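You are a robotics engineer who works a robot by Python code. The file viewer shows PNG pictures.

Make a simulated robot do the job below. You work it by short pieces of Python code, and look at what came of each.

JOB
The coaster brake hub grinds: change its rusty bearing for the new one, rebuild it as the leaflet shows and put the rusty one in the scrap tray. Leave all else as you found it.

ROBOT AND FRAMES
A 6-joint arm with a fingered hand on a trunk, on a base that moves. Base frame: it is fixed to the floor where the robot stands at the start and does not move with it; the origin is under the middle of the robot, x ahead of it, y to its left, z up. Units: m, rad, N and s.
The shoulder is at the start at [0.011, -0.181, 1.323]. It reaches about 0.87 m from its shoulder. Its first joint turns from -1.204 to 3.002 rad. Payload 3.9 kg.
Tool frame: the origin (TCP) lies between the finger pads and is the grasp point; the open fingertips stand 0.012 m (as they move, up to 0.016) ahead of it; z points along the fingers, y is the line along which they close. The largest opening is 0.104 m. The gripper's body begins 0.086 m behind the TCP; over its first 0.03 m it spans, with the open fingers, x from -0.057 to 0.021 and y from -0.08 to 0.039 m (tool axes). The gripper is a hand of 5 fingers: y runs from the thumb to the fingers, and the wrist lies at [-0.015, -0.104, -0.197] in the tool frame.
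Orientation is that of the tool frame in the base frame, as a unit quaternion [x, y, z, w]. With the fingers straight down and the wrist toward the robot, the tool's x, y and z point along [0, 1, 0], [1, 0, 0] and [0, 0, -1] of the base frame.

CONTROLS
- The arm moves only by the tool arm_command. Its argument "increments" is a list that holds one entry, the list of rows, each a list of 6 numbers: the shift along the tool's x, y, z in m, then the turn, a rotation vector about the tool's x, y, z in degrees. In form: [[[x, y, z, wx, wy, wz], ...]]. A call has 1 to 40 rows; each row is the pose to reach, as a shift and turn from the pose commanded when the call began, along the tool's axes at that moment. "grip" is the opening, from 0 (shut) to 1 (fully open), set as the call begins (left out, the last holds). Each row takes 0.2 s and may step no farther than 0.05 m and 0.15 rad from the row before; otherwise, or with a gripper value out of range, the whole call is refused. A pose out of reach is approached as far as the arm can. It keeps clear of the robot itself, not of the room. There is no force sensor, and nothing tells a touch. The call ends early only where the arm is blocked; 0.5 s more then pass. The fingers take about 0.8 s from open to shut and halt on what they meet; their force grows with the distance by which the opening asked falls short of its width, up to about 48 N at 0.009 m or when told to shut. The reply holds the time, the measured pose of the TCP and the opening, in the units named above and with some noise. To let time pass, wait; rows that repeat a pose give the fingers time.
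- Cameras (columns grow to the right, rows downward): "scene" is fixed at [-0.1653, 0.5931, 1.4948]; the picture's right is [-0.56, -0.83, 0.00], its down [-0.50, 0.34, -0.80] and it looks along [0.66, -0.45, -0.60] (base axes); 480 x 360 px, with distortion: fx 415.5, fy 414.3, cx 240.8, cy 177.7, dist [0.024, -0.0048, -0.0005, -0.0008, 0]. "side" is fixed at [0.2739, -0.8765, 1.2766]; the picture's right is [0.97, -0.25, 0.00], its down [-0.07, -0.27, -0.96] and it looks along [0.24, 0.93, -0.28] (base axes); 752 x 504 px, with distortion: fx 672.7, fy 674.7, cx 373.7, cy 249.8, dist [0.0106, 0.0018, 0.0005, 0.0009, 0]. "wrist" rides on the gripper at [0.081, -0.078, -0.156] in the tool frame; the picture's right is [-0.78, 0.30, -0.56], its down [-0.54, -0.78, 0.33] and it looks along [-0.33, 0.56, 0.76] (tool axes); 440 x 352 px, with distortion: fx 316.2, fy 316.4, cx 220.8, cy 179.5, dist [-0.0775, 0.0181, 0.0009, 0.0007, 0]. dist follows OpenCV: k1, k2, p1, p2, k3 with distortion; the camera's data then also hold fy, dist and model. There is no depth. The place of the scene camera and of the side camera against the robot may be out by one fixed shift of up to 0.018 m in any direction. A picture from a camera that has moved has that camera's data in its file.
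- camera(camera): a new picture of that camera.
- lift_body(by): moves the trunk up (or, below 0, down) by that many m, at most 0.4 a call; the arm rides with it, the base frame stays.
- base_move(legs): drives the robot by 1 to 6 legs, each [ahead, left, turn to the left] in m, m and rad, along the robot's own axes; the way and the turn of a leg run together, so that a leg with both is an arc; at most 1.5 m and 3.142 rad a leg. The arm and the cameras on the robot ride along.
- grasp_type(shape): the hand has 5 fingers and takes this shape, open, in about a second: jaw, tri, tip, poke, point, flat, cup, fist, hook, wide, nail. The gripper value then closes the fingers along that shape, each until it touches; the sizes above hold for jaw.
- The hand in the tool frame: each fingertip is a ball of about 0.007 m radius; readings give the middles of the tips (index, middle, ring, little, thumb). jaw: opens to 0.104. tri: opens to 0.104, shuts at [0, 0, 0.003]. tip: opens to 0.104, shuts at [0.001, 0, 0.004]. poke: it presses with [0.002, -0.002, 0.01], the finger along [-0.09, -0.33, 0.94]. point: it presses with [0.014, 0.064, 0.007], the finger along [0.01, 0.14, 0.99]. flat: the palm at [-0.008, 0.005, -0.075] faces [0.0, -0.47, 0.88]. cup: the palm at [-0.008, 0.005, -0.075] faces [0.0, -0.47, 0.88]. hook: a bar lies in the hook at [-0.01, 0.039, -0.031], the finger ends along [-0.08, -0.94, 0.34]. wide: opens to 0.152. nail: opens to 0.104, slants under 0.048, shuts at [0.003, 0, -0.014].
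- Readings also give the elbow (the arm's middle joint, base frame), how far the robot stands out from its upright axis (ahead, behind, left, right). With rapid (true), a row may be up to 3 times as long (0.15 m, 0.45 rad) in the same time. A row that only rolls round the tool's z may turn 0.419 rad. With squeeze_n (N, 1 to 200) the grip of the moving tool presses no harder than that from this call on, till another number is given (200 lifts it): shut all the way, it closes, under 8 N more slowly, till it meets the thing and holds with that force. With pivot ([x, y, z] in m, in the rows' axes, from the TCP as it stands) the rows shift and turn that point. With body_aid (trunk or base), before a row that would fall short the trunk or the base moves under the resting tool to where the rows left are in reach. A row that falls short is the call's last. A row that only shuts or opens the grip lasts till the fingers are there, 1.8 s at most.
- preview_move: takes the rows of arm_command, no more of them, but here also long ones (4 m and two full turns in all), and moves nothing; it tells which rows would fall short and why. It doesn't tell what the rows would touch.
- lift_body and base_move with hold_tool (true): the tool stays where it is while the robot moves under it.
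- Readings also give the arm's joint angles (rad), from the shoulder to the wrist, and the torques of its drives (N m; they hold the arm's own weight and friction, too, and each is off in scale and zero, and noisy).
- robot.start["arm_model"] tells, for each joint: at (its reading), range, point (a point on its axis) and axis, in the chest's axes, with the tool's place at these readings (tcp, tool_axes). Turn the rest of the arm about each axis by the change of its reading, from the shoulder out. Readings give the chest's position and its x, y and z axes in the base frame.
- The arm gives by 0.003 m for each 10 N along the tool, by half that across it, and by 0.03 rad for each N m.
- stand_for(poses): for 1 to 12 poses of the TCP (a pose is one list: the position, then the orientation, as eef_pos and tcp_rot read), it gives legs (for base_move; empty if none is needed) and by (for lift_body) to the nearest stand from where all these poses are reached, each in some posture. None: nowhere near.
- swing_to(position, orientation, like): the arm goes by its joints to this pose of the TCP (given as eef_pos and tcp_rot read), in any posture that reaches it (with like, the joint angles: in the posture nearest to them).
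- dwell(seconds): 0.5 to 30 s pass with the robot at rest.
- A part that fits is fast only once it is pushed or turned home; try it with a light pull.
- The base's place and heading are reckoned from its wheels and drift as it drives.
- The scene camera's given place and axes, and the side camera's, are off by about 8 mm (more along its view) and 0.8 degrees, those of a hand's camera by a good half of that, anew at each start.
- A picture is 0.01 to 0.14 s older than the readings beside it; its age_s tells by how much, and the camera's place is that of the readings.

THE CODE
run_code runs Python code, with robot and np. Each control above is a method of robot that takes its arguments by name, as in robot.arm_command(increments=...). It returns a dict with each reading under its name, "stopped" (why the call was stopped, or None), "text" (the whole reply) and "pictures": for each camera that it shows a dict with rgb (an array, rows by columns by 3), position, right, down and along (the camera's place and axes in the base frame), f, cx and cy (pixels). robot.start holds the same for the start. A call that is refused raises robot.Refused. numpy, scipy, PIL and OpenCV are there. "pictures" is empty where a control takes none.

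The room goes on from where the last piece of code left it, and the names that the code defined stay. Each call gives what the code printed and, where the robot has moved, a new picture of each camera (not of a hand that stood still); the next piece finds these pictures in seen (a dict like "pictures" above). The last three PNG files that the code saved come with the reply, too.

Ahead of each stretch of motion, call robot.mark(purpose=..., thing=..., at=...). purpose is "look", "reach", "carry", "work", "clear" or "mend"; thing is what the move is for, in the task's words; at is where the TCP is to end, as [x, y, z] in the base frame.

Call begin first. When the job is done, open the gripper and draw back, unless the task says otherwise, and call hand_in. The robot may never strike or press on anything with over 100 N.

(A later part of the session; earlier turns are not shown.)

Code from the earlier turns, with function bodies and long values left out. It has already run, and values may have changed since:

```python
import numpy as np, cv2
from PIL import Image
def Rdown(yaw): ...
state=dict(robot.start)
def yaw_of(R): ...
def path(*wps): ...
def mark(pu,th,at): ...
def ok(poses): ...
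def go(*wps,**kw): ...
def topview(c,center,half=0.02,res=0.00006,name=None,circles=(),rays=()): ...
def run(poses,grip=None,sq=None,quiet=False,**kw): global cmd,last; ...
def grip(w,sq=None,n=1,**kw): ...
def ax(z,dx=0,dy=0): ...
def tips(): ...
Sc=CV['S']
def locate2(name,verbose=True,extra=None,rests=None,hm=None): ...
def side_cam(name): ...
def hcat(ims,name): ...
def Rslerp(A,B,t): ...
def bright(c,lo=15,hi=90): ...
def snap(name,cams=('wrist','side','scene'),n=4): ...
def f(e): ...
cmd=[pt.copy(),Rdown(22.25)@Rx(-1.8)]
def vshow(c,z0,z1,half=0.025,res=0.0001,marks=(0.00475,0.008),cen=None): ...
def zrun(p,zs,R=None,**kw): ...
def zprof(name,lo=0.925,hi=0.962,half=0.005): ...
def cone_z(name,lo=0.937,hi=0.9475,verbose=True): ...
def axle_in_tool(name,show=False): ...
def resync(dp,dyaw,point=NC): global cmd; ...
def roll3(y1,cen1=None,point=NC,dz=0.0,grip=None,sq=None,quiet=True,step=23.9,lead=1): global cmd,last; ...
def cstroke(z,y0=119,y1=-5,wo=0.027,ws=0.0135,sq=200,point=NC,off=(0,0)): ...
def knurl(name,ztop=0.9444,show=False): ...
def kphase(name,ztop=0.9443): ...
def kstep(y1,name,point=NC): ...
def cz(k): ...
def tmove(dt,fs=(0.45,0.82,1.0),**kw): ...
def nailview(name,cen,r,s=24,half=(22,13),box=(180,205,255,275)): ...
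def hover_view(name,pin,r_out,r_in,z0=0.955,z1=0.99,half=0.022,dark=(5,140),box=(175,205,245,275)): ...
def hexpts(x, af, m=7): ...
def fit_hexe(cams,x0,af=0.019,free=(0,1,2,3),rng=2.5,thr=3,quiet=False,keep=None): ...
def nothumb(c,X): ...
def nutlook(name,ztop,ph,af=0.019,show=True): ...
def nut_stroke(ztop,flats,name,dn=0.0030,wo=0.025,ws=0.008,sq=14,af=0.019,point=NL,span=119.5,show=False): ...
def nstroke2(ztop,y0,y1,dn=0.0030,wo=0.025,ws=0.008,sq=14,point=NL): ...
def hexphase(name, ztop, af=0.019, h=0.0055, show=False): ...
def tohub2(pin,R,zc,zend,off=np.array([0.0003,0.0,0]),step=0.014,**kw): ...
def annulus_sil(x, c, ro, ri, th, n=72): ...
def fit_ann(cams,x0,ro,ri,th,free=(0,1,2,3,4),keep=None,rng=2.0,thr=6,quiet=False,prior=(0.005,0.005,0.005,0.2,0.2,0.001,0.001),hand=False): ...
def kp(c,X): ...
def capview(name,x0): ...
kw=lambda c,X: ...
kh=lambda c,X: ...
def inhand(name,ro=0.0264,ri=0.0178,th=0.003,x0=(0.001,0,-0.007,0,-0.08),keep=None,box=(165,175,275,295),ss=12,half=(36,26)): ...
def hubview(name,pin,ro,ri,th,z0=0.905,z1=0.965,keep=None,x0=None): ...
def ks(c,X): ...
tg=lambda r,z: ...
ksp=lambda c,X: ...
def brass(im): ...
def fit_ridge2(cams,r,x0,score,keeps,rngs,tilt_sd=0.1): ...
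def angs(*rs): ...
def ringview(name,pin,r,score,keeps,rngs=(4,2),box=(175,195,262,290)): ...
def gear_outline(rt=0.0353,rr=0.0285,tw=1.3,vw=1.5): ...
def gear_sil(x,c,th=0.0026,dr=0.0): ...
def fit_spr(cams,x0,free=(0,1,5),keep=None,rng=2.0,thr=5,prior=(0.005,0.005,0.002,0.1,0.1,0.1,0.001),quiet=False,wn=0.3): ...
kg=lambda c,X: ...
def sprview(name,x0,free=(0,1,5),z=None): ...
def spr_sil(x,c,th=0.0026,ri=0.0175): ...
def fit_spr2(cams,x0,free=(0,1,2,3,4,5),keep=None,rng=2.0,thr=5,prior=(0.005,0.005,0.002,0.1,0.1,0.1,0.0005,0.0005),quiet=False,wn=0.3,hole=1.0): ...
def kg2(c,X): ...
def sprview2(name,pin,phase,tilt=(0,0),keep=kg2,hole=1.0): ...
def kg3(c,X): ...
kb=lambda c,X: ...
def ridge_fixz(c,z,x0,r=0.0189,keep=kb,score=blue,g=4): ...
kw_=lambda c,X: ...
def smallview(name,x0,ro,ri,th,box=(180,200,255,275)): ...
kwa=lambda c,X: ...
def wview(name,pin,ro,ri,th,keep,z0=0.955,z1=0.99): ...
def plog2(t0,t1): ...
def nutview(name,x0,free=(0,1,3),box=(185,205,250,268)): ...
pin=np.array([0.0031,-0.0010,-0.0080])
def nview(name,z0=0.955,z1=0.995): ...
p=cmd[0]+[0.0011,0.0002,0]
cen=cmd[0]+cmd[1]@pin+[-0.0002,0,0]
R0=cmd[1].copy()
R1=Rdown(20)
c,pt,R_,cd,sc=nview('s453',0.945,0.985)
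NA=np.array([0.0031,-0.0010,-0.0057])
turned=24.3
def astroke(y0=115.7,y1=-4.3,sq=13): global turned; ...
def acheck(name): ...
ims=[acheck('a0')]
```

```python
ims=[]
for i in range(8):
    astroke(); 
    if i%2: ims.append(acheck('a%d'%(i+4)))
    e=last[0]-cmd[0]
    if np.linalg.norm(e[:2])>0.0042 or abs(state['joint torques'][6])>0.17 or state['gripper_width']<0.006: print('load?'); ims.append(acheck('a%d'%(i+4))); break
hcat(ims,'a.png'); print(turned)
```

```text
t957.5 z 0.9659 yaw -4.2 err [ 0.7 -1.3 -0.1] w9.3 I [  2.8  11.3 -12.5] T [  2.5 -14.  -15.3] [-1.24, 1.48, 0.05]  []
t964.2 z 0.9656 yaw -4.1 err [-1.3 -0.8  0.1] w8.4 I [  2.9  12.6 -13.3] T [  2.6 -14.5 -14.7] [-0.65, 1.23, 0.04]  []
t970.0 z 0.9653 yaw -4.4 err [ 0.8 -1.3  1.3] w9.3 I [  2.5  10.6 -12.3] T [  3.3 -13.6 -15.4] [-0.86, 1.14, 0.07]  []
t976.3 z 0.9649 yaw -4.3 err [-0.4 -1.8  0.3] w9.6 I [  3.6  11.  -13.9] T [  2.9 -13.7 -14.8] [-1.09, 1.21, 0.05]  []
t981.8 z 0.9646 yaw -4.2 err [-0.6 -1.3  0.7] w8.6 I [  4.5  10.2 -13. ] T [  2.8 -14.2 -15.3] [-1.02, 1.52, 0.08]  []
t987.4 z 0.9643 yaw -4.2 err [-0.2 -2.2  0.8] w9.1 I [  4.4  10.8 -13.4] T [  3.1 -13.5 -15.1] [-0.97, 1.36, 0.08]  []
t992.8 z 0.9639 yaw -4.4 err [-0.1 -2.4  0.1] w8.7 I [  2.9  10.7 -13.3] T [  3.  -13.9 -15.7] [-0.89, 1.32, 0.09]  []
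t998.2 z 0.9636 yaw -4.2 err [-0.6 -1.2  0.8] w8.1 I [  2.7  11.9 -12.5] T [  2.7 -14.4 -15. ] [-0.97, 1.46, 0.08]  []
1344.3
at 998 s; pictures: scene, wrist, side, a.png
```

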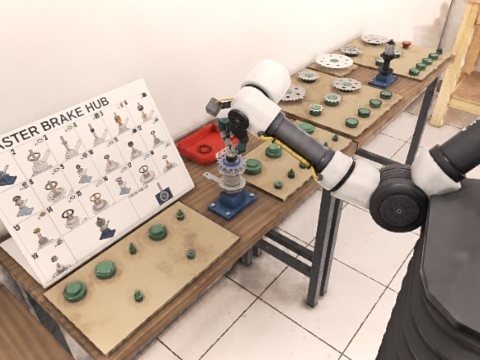

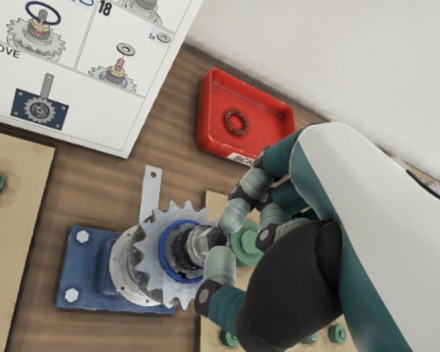

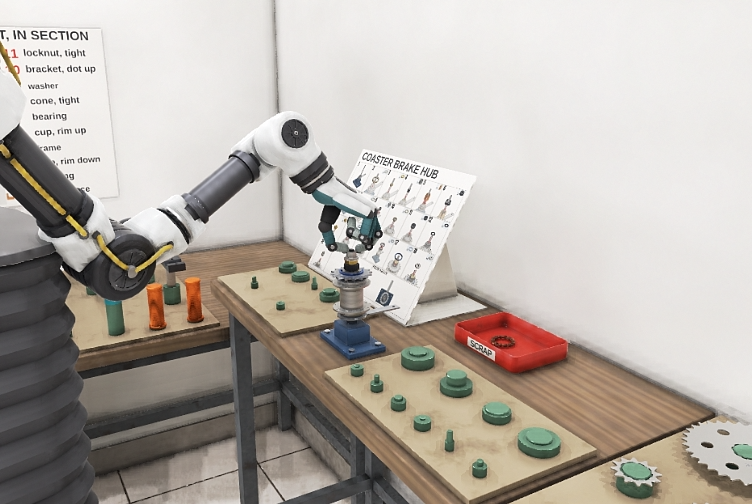

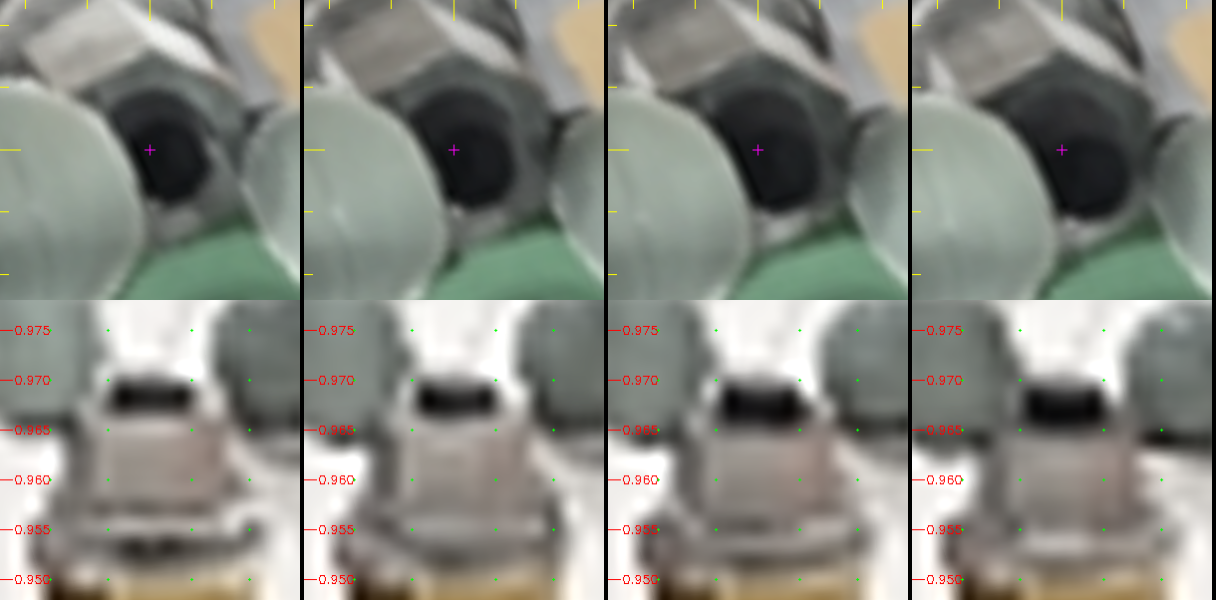

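```python
def aphase(name,z=0.9656):
    d=snap(name,('wrist','side'),n=6); cc,ptk,Rk=locate2(name,verbose=False); y=yaw_of(Rk)
    im=topview(bright(cc,5,200),ax(z),half=0.014,res=0.00007)
    m=(im.shape[0]-1)/2; X=hexpts(np.r_[0,0,0,y],0.0146,9)[0]
    for q in X: cv2.circle(im,(int(m+q[0]/0.00007),int(m-q[1]/0.00007)),1,(255,0,0),-1)
    cv2.putText(im,'y%.0f'%y,(10,390),0,0.7,(255,0,0),2); return im
roll3(115.7,ax(0.9657-0.0024),NA,grip=0.018,sq=200); grip(0.002,14,quiet=True)
ims=[]
for y in (48,30,18):
    roll3(y,None,NA,quiet=False); ims.append(aphase('af%d'%y))
    e=last[0]-cmd[0]
    if np.linalg.norm(e[:2])>0.0042 or abs(state['joint torques'][6])>0.17: print('load'); break
hcat(ims,'a.png')
```

```text
t1003.0 z 0.9633 yaw 48.1 err [ 0.5 -2.2 -0.9] w7.7 I [  2.2  11.3 -12.7] T [  2.8 -14.6 -14.8] [-0.58, 0.74, 0.01]  []
t1003.7 z 0.9633 yaw 30.3 err [ 0.9 -0.4 -0.6] w8.3 I [  2.2  11.3 -12.7] T [  1.9 -13.4 -14.8] [-0.56, 0.67, 0.06]  []
t1004.3 z 0.9633 yaw 18.5 err [-0.8 -1.5  0. ] w9.0 I [  2.9  12.2 -12.5] T [  0.9 -13.3 -14.7] [-0.43, 0.85, 0.13]  []
at 1004 s; pictures: scene, wrist, side, a.png
```

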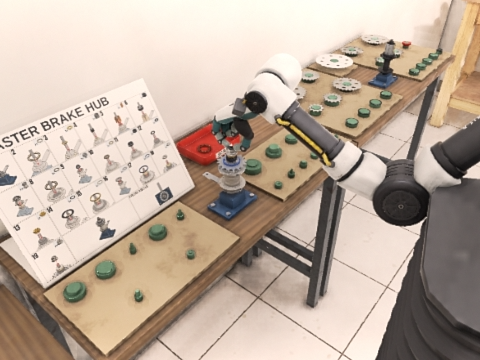

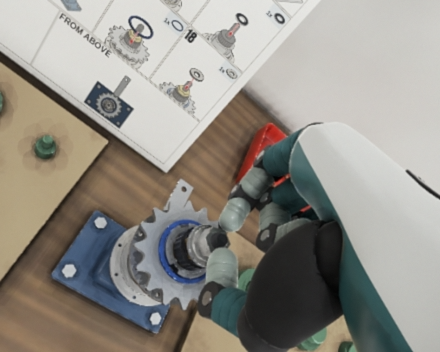

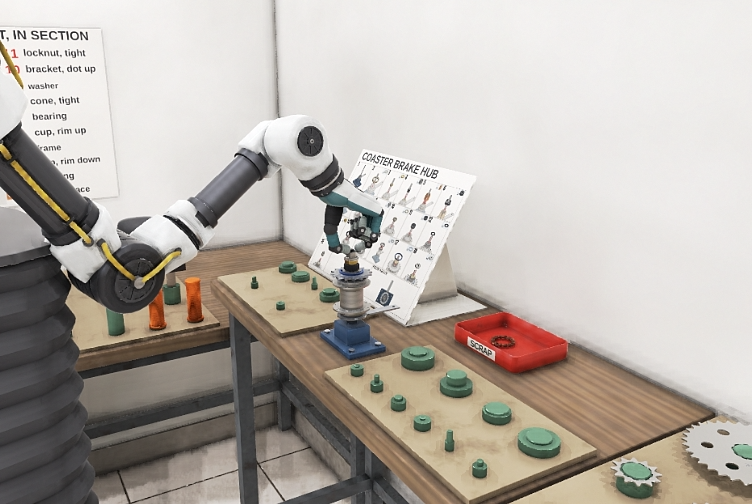

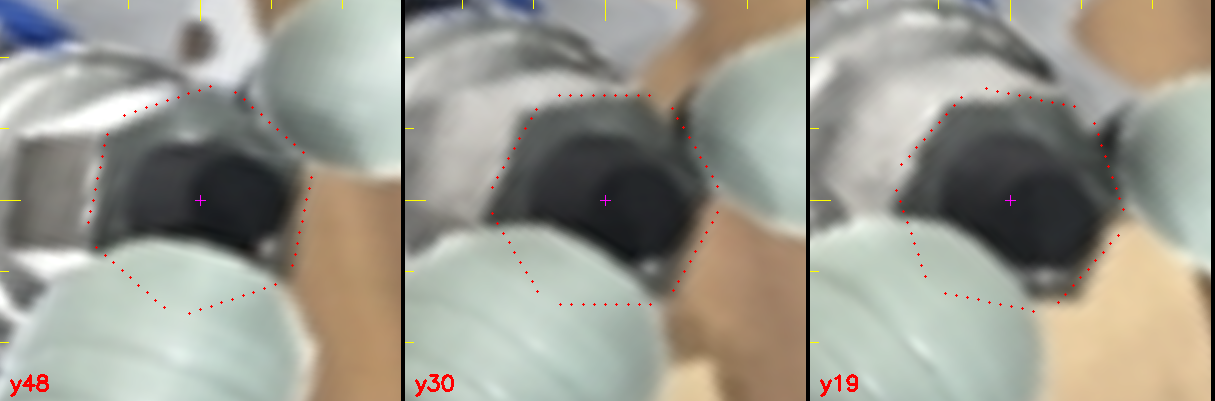

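```python
grip(0.000,30,quiet=False); ims=[aphase('ag0')]
for y in (8,-2):
    roll3(y,None,NA,quiet=False); ims.append(aphase('ag%d'%y))
    e=last[0]-cmd[0]
    if np.linalg.norm(e[:2])>0.0042 or abs(state['joint torques'][6])>0.3: print('load'); break
hcat(ims,'a.png')
```

```text
t1005.0 [0.4903 0.1594 0.9577] yaw 18.6 err [-0.7 -1.9  0.1] [ 0.13 -0.28  0.57] w8.4 I [  2.9  12.2 -12.5] T [  0.9 -13.3 -14.7] 
t1005.6 z 0.9633 yaw 8.5 err [ 0.4 -0.6  0.1] w7.9 I [  2.9  12.2 -12.5] T [ -0.3 -14.4 -13.8] [-0.37, 0.74, 0.21]  []
t1006.2 z 0.9633 yaw -1.4 err [ 0.1 -1.4  1.8] w7.7 I [  3.2  12.  -11.5] T [ -0.9 -13.9 -14.6] [-0.51, 0.72, 0.19]  []
at 1006 s; pictures: scene, wrist, side, a.png
```

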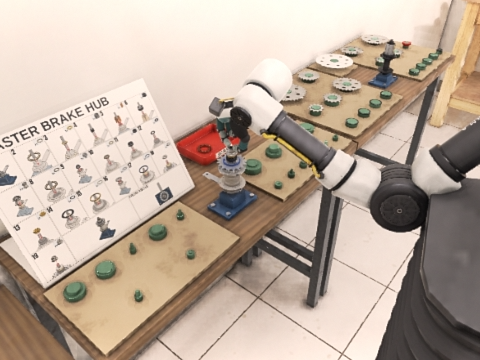

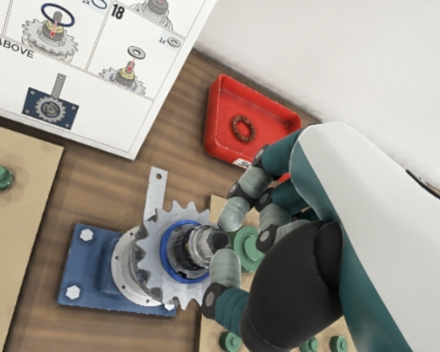

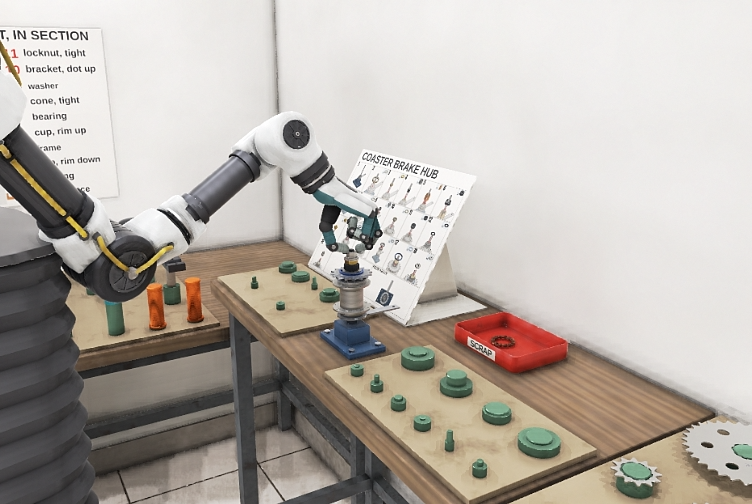

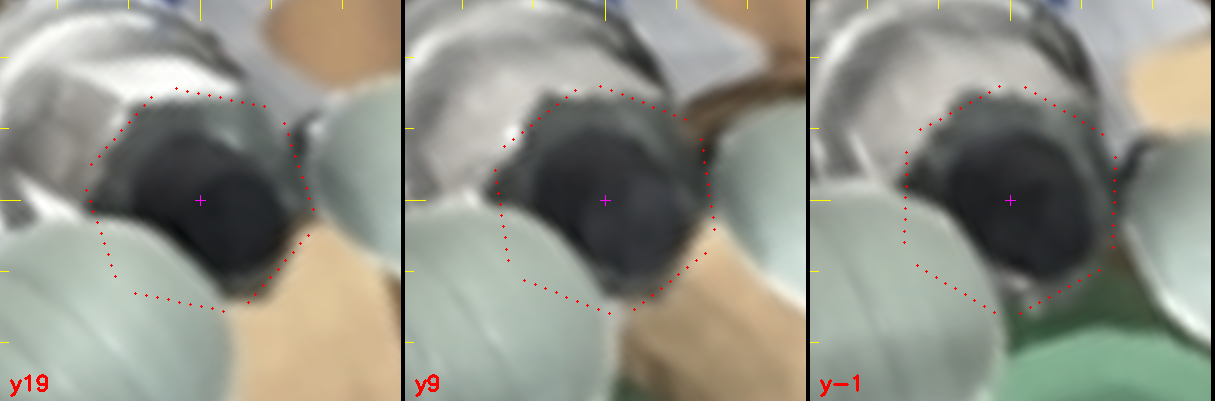

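```python
roll3(22,ax(0.9655-0.0030),NA,grip=0.018,sq=200); ims=[aphase('ah0')]
grip(0.000,38,quiet=False); ims.append(aphase('ah1'))
for y in (8,-4):
    roll3(y,None,NA,quiet=False); ims.append(aphase('ah%d'%y))
    e=last[0]-cmd[0]
    if np.linalg.norm(e[:2])>0.0042 or abs(state['joint torques'][6])>0.35: print('load'); break
hcat(ims,'a.png')
```

```text
t1009.3 [0.4913 0.162  0.9579] yaw 22.2 err [0.1 0.6 1.1] [ 0.12 -0.18  0.16] w6.1 I [  2.8  10.6 -11.9] T [  3.  -14.  -14.3] 
t1010.1 z 0.9625 yaw 8.7 err [-1.2  1.   1.3] w6.0 I [  2.5  12.5 -12. ] T [  0.7 -14.  -13.9] [-1.13, 0.24, 0.14]  []
t1010.7 z 0.9625 yaw -3.2 err [0.6 0.2 1.4] w5.8 I [  2.5  12.5 -12. ] T [ -1.3 -14.3 -13.3] [-1.12, 0.31, 0.11]  []
at 1011 s; pictures: scene, wrist, side, a.png
```

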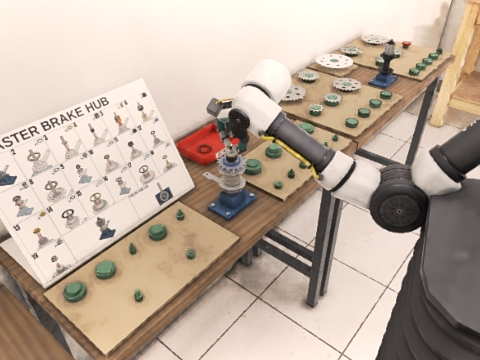

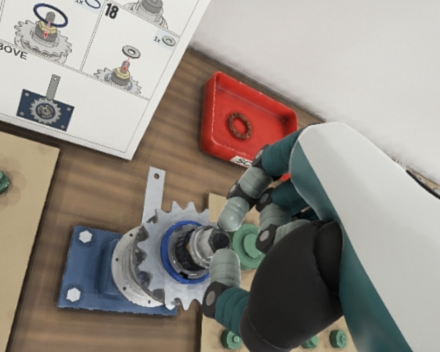

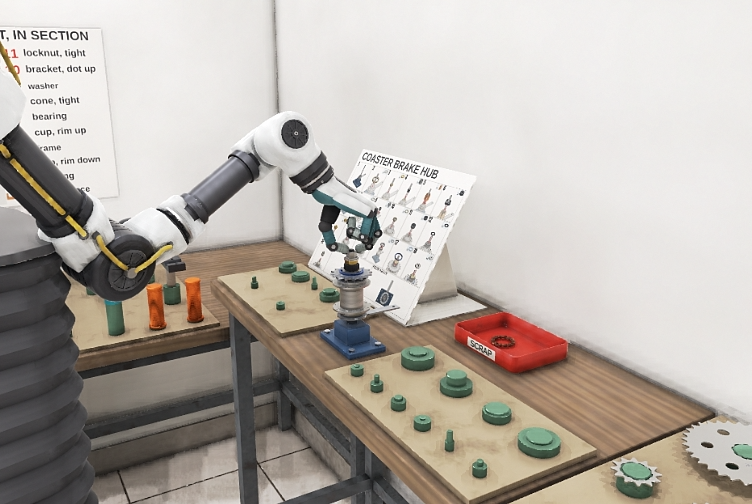

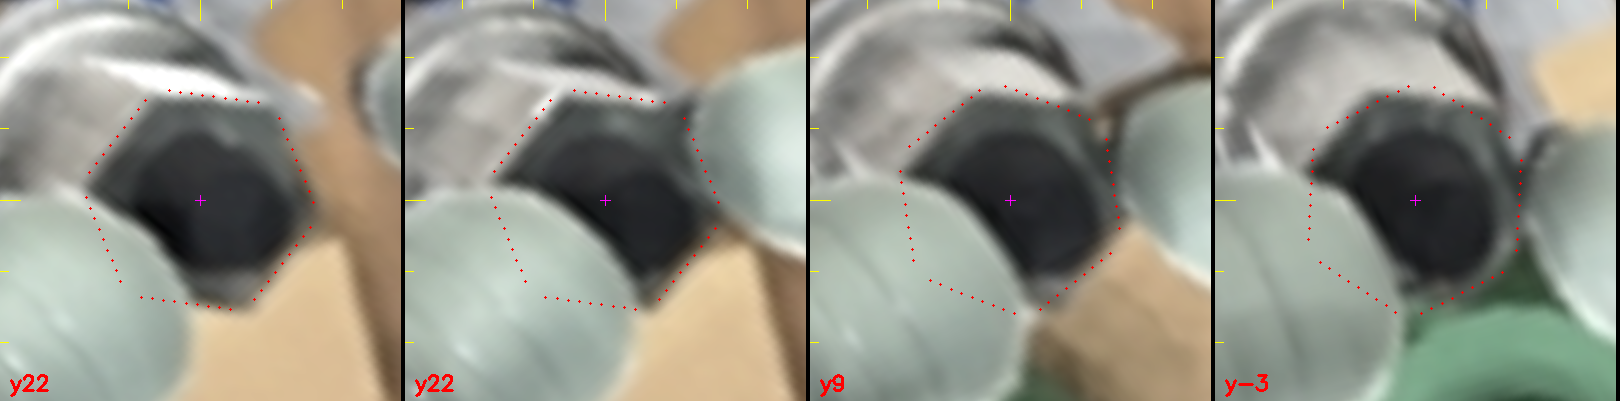

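```python
mark('clear','axle nut',ax(0.99))
grip(0.022,200)
d=snap('s454',n=10)
def big(name,z,ph,af,half=0.013):
    cc,ptk,Rk=locate2(name,verbose=False); res=half*2/480
    im=topview(bright(cc,5,200),ax(z),half=half,res=res); m=(im.shape[0]-1)/2
    for q in hexpts(np.r_[0,0,0,ph],af,7)[0]: cv2.circle(im,(int(m+q[0]/res),int(m-q[1]/res)),1,(255,0,0),-1)
    cv2.putText(im,'%s tpl %.0f'%(name,ph),(10,470),0,0.7,(255,0,0),2); return cv2.resize(im,(480,480))
Image.fromarray(np.vstack([np.hstack([big('s453',0.9694,18,0.0146),big('ah0',0.9655,18,0.0146),big('s454',0.9655,18,0.0146)]),np.hstack([big('s223',0.9665,21,0.019,0.016),big('n0',0.9557,21,0.019,0.016),big('s418',0.9517,21,0.019,0.016)])])).save('a.png')
```

```text
t1012.2 [0.4902 0.1594 0.9561] yaw -3.9 err [ 0.3 -1.3 -0.7] [ 0.03 -0.33  0.05] w22.5 I [  1.9  19.4 -13.2] T [  1.8 -19.3 -14.9]
at 1012 s; pictures: scene, wrist, side, a.png
```

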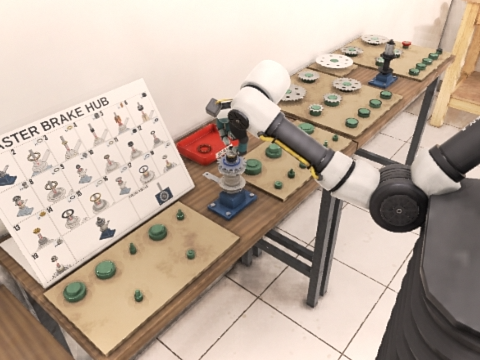

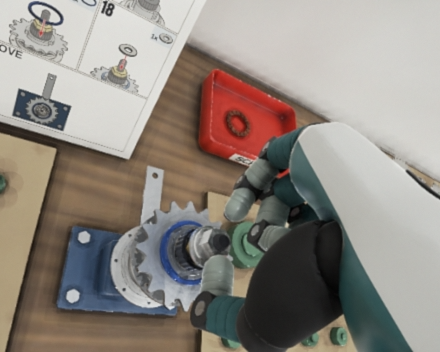

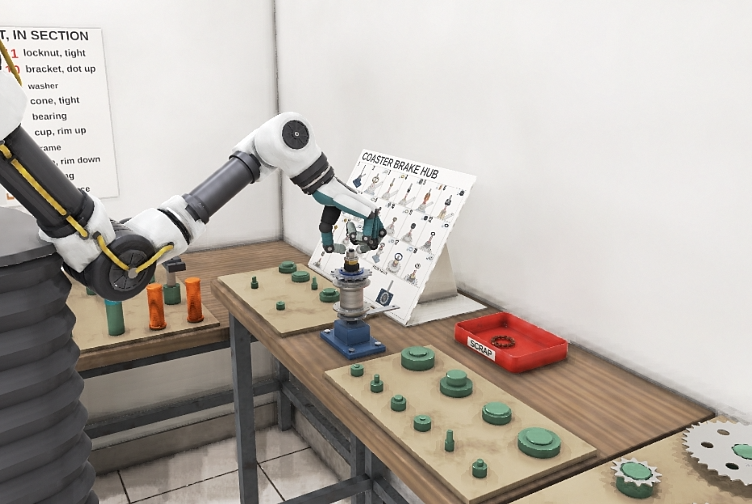

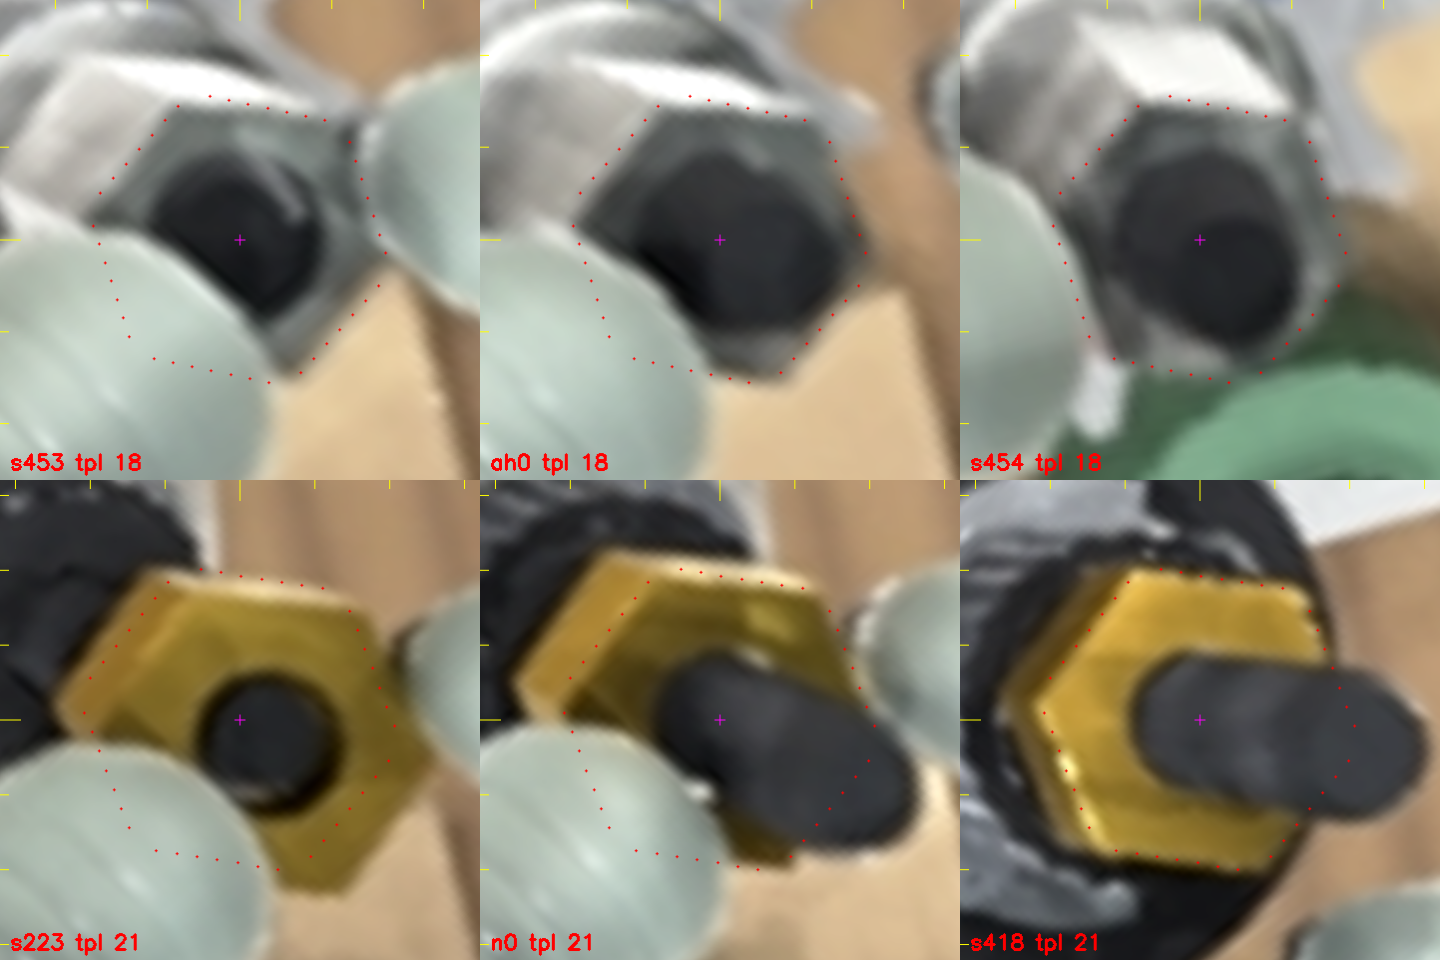

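```python
pe=np.array([0.40,0.0,1.06]); mark('clear','axle nut',pe)
p0=cmd[0].copy()
go((p0+[0,0,0.014],cmd[1],0.014),(p0+[-0.004,-0.006,0.045],cmd[1],0.032),(pe+[0.012,0.02,-0.004],Rdown(12),0.042),(pe,Rdown(14),0.025),grip=0.104,sq=200)
d=snap('s455',n=10); cd=side_cam('s455'); sc=dict(Sc); sc['rgb']=d['scene']['rgb']
hcat([vshow(side_cam(s),0.86,0.98,half=0.045,res=0.00015,marks=(0.0042,)) for s in ('s455','s3','s6')],'a.png')
s0=robot.start['pictures']
Image.fromarray(np.vstack([np.hstack([s0['side']['rgb'],d['side']['rgb']]),np.hstack([cv2.resize(s0['scene']['rgb'],(752,564)),cv2.resize(d['scene']['rgb'],(752,564))])])).save('b.png')
```

```text
would fall short: row 6, 7 (row 6: joint 5 at its end (1 is at the shoulder); short by 0.016 m and 0.035 rad; another posture of the arm reaches the last pose; with body_aid the robot looks for a place from which the rows are in reach)
Traceback (most recent call last):
  File "code429", line 3, in <module>
    go((p0+[0,0,0.014],cmd[1],0.014),(p0+[-0.004,-0.006,0.045],cmd[1],0.032),(pe+[0.012,0.02,-0.004],Rdown(12),0.042),(pe,Rdown(14),0.025),grip=0.104,sq=200)
    ~~^^^^^^^^^^^^^^^^^^^^^^^^^^^^^^^^^^^^^^^^^^^^^^^^^^^^^^^^^^^^^^^^^^^^^^^^^^^^^^^^^^^^^^^^^^^^^^^^^^^^^^^^^^^^^^^^^^^^^^^^^^^^^^^^^^^^^^^^^^^^^^^^^^^^^^^
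  File "code29", line 10, in go
    if not ok(ps): raise RuntimeError('out of reach')
                   ^^^^^^^^^^^^^^^^^^^^^^^^^^^^^^^^^^
RuntimeError: out of reach
at 1012 s; pictures: scene, wrist, side
```

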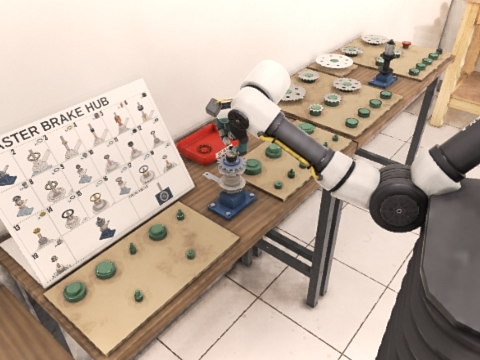

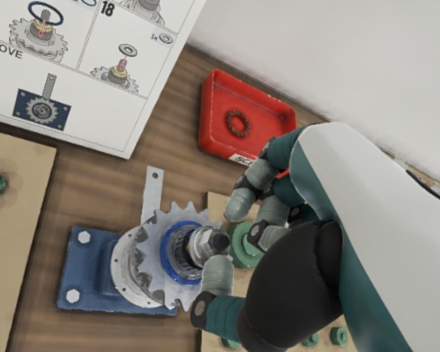

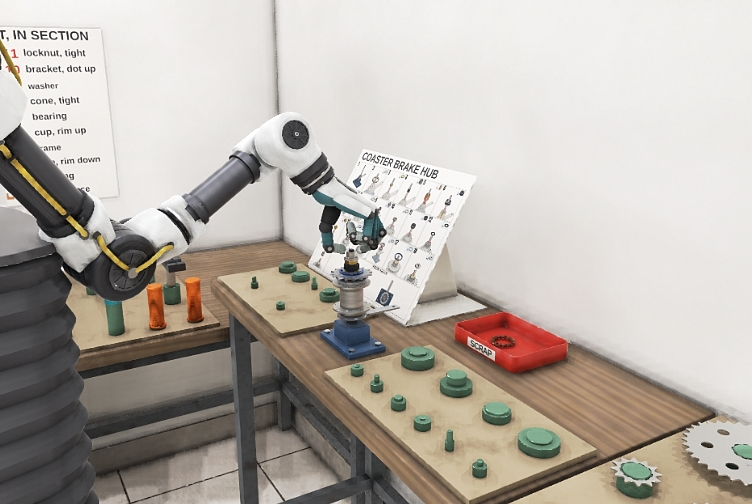

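```python
p0=cmd[0].copy()
for pe in (np.array([0.44,-0.01,1.03]),np.array([0.46,-0.02,1.02]),np.array([0.48,-0.02,1.01])):
    ps=path((p0+[0,0,0.014],cmd[1],0.014),(p0+[-0.002,-0.008,0.042],cmd[1],0.032),(pe+[0.006,0.02,-0.003],Rdown(16),0.042),(pe,Rdown(18),0.025))
    if ok(ps): break
else: raise RuntimeError('none')
mark('clear','axle nut',pe)
run(ps,grip=0.104,sq=200)
d=snap('s455',n=10); cd=side_cam('s455'); sc=dict(Sc); sc['rgb']=d['scene']['rgb']
hcat([vshow(side_cam(s),0.86,0.98,half=0.045,res=0.00018,marks=(0.0042,)) for s in ('s455','s3')],'a.png')
s0=robot.start['pictures']
Image.fromarray(np.vstack([np.hstack([s0['side']['rgb'],d['side']['rgb']]),np.hstack([cv2.resize(s0['scene']['rgb'],(752,564)),cv2.resize(d['scene']['rgb'],(752,564))])])).save('b.png')
```

```text
t1014.3 [ 0.4398 -0.0099  1.0305] yaw 18.2 err [-0.2  0.1  0.5] [ 0.08 -0.1   0.17] w93.6 I [-0.5 57.8  1.9] T [ -0.1 -58.7   1.4]
at 1019 s; pictures: scene, wrist, side, a.png, b.png
```

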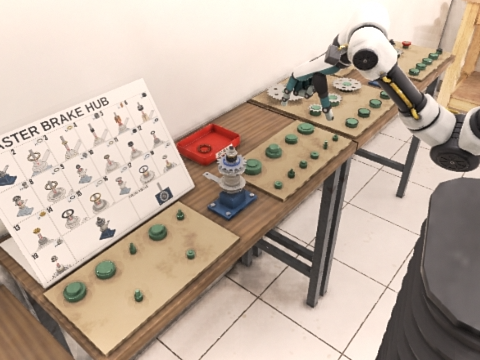

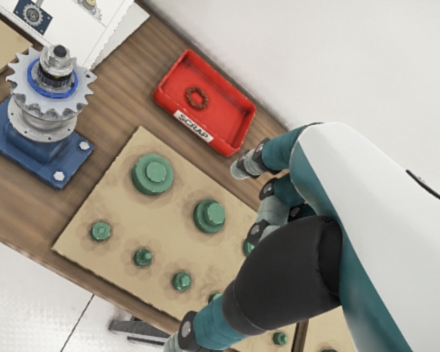

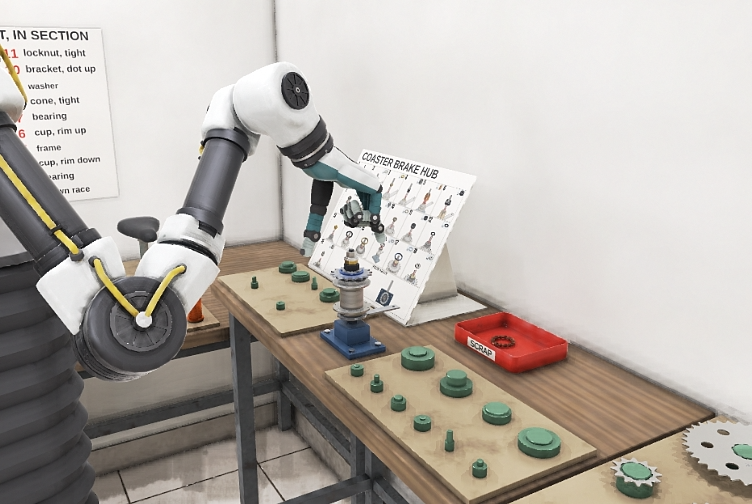

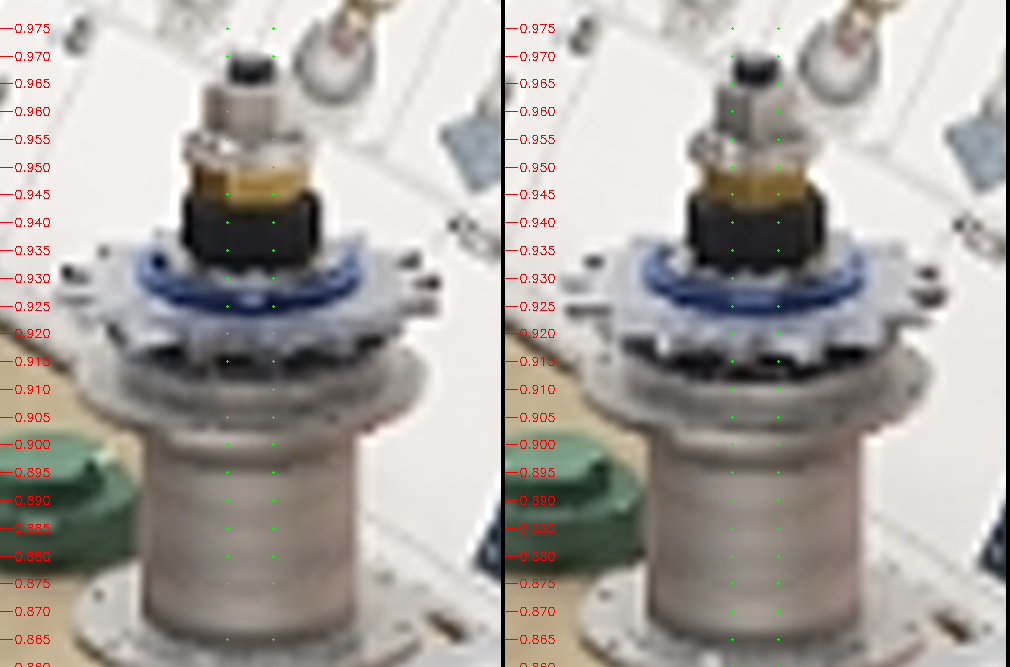

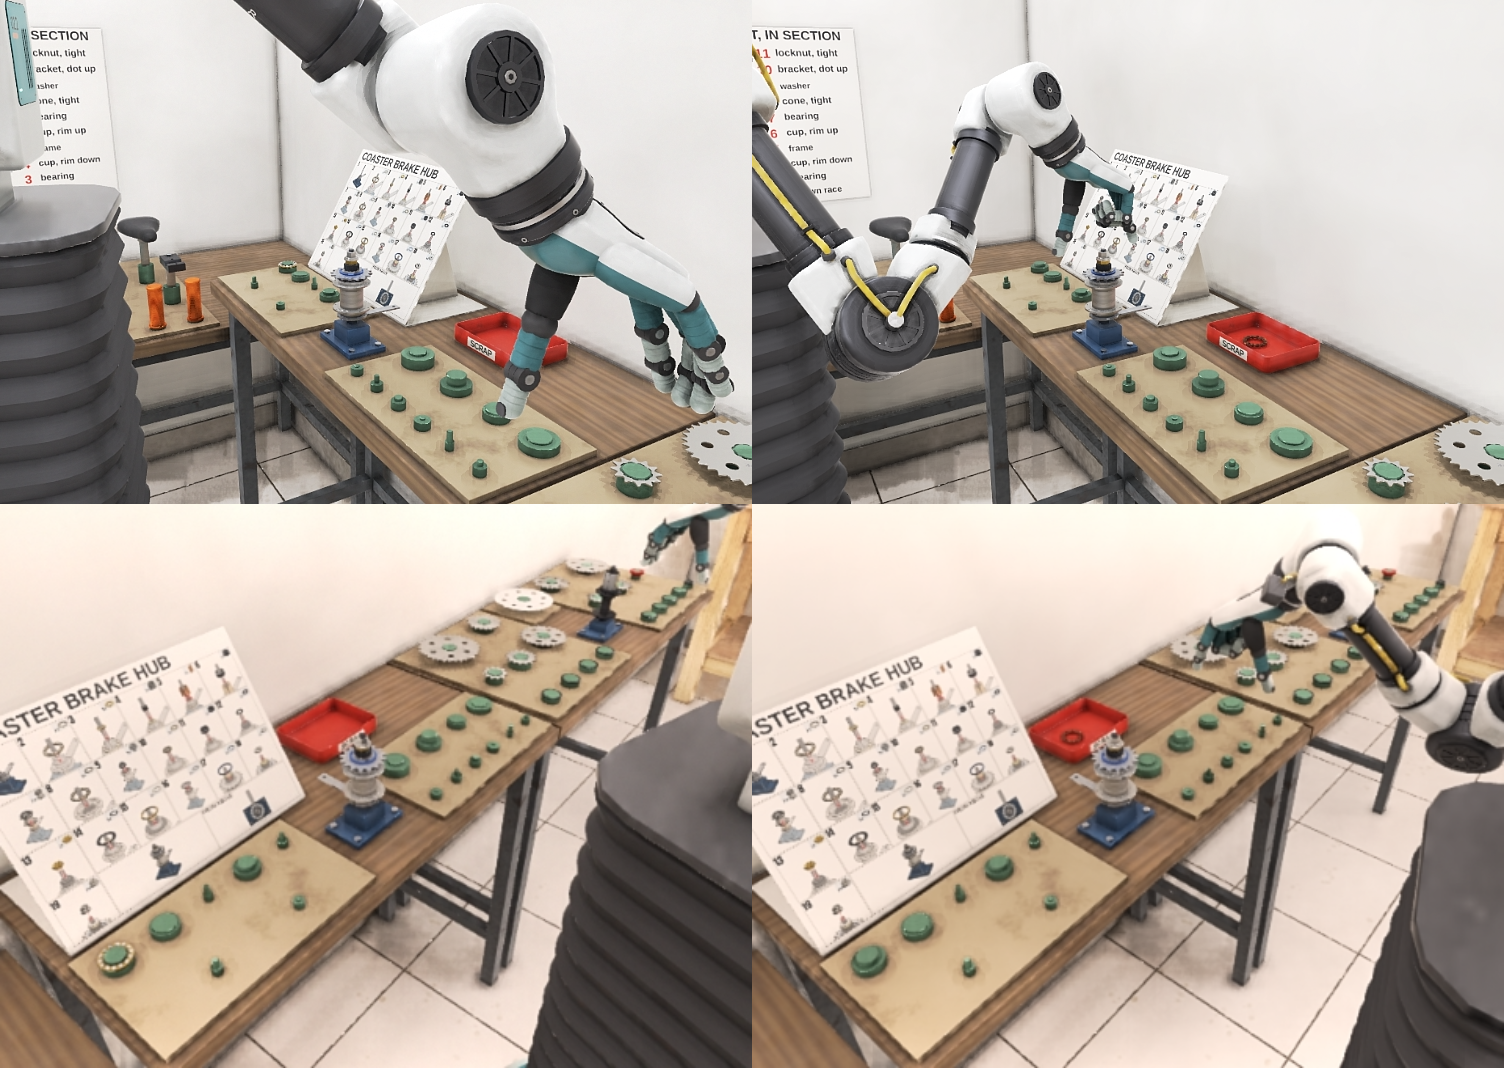

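Request:
hand_in()

```text
Handed in.
```

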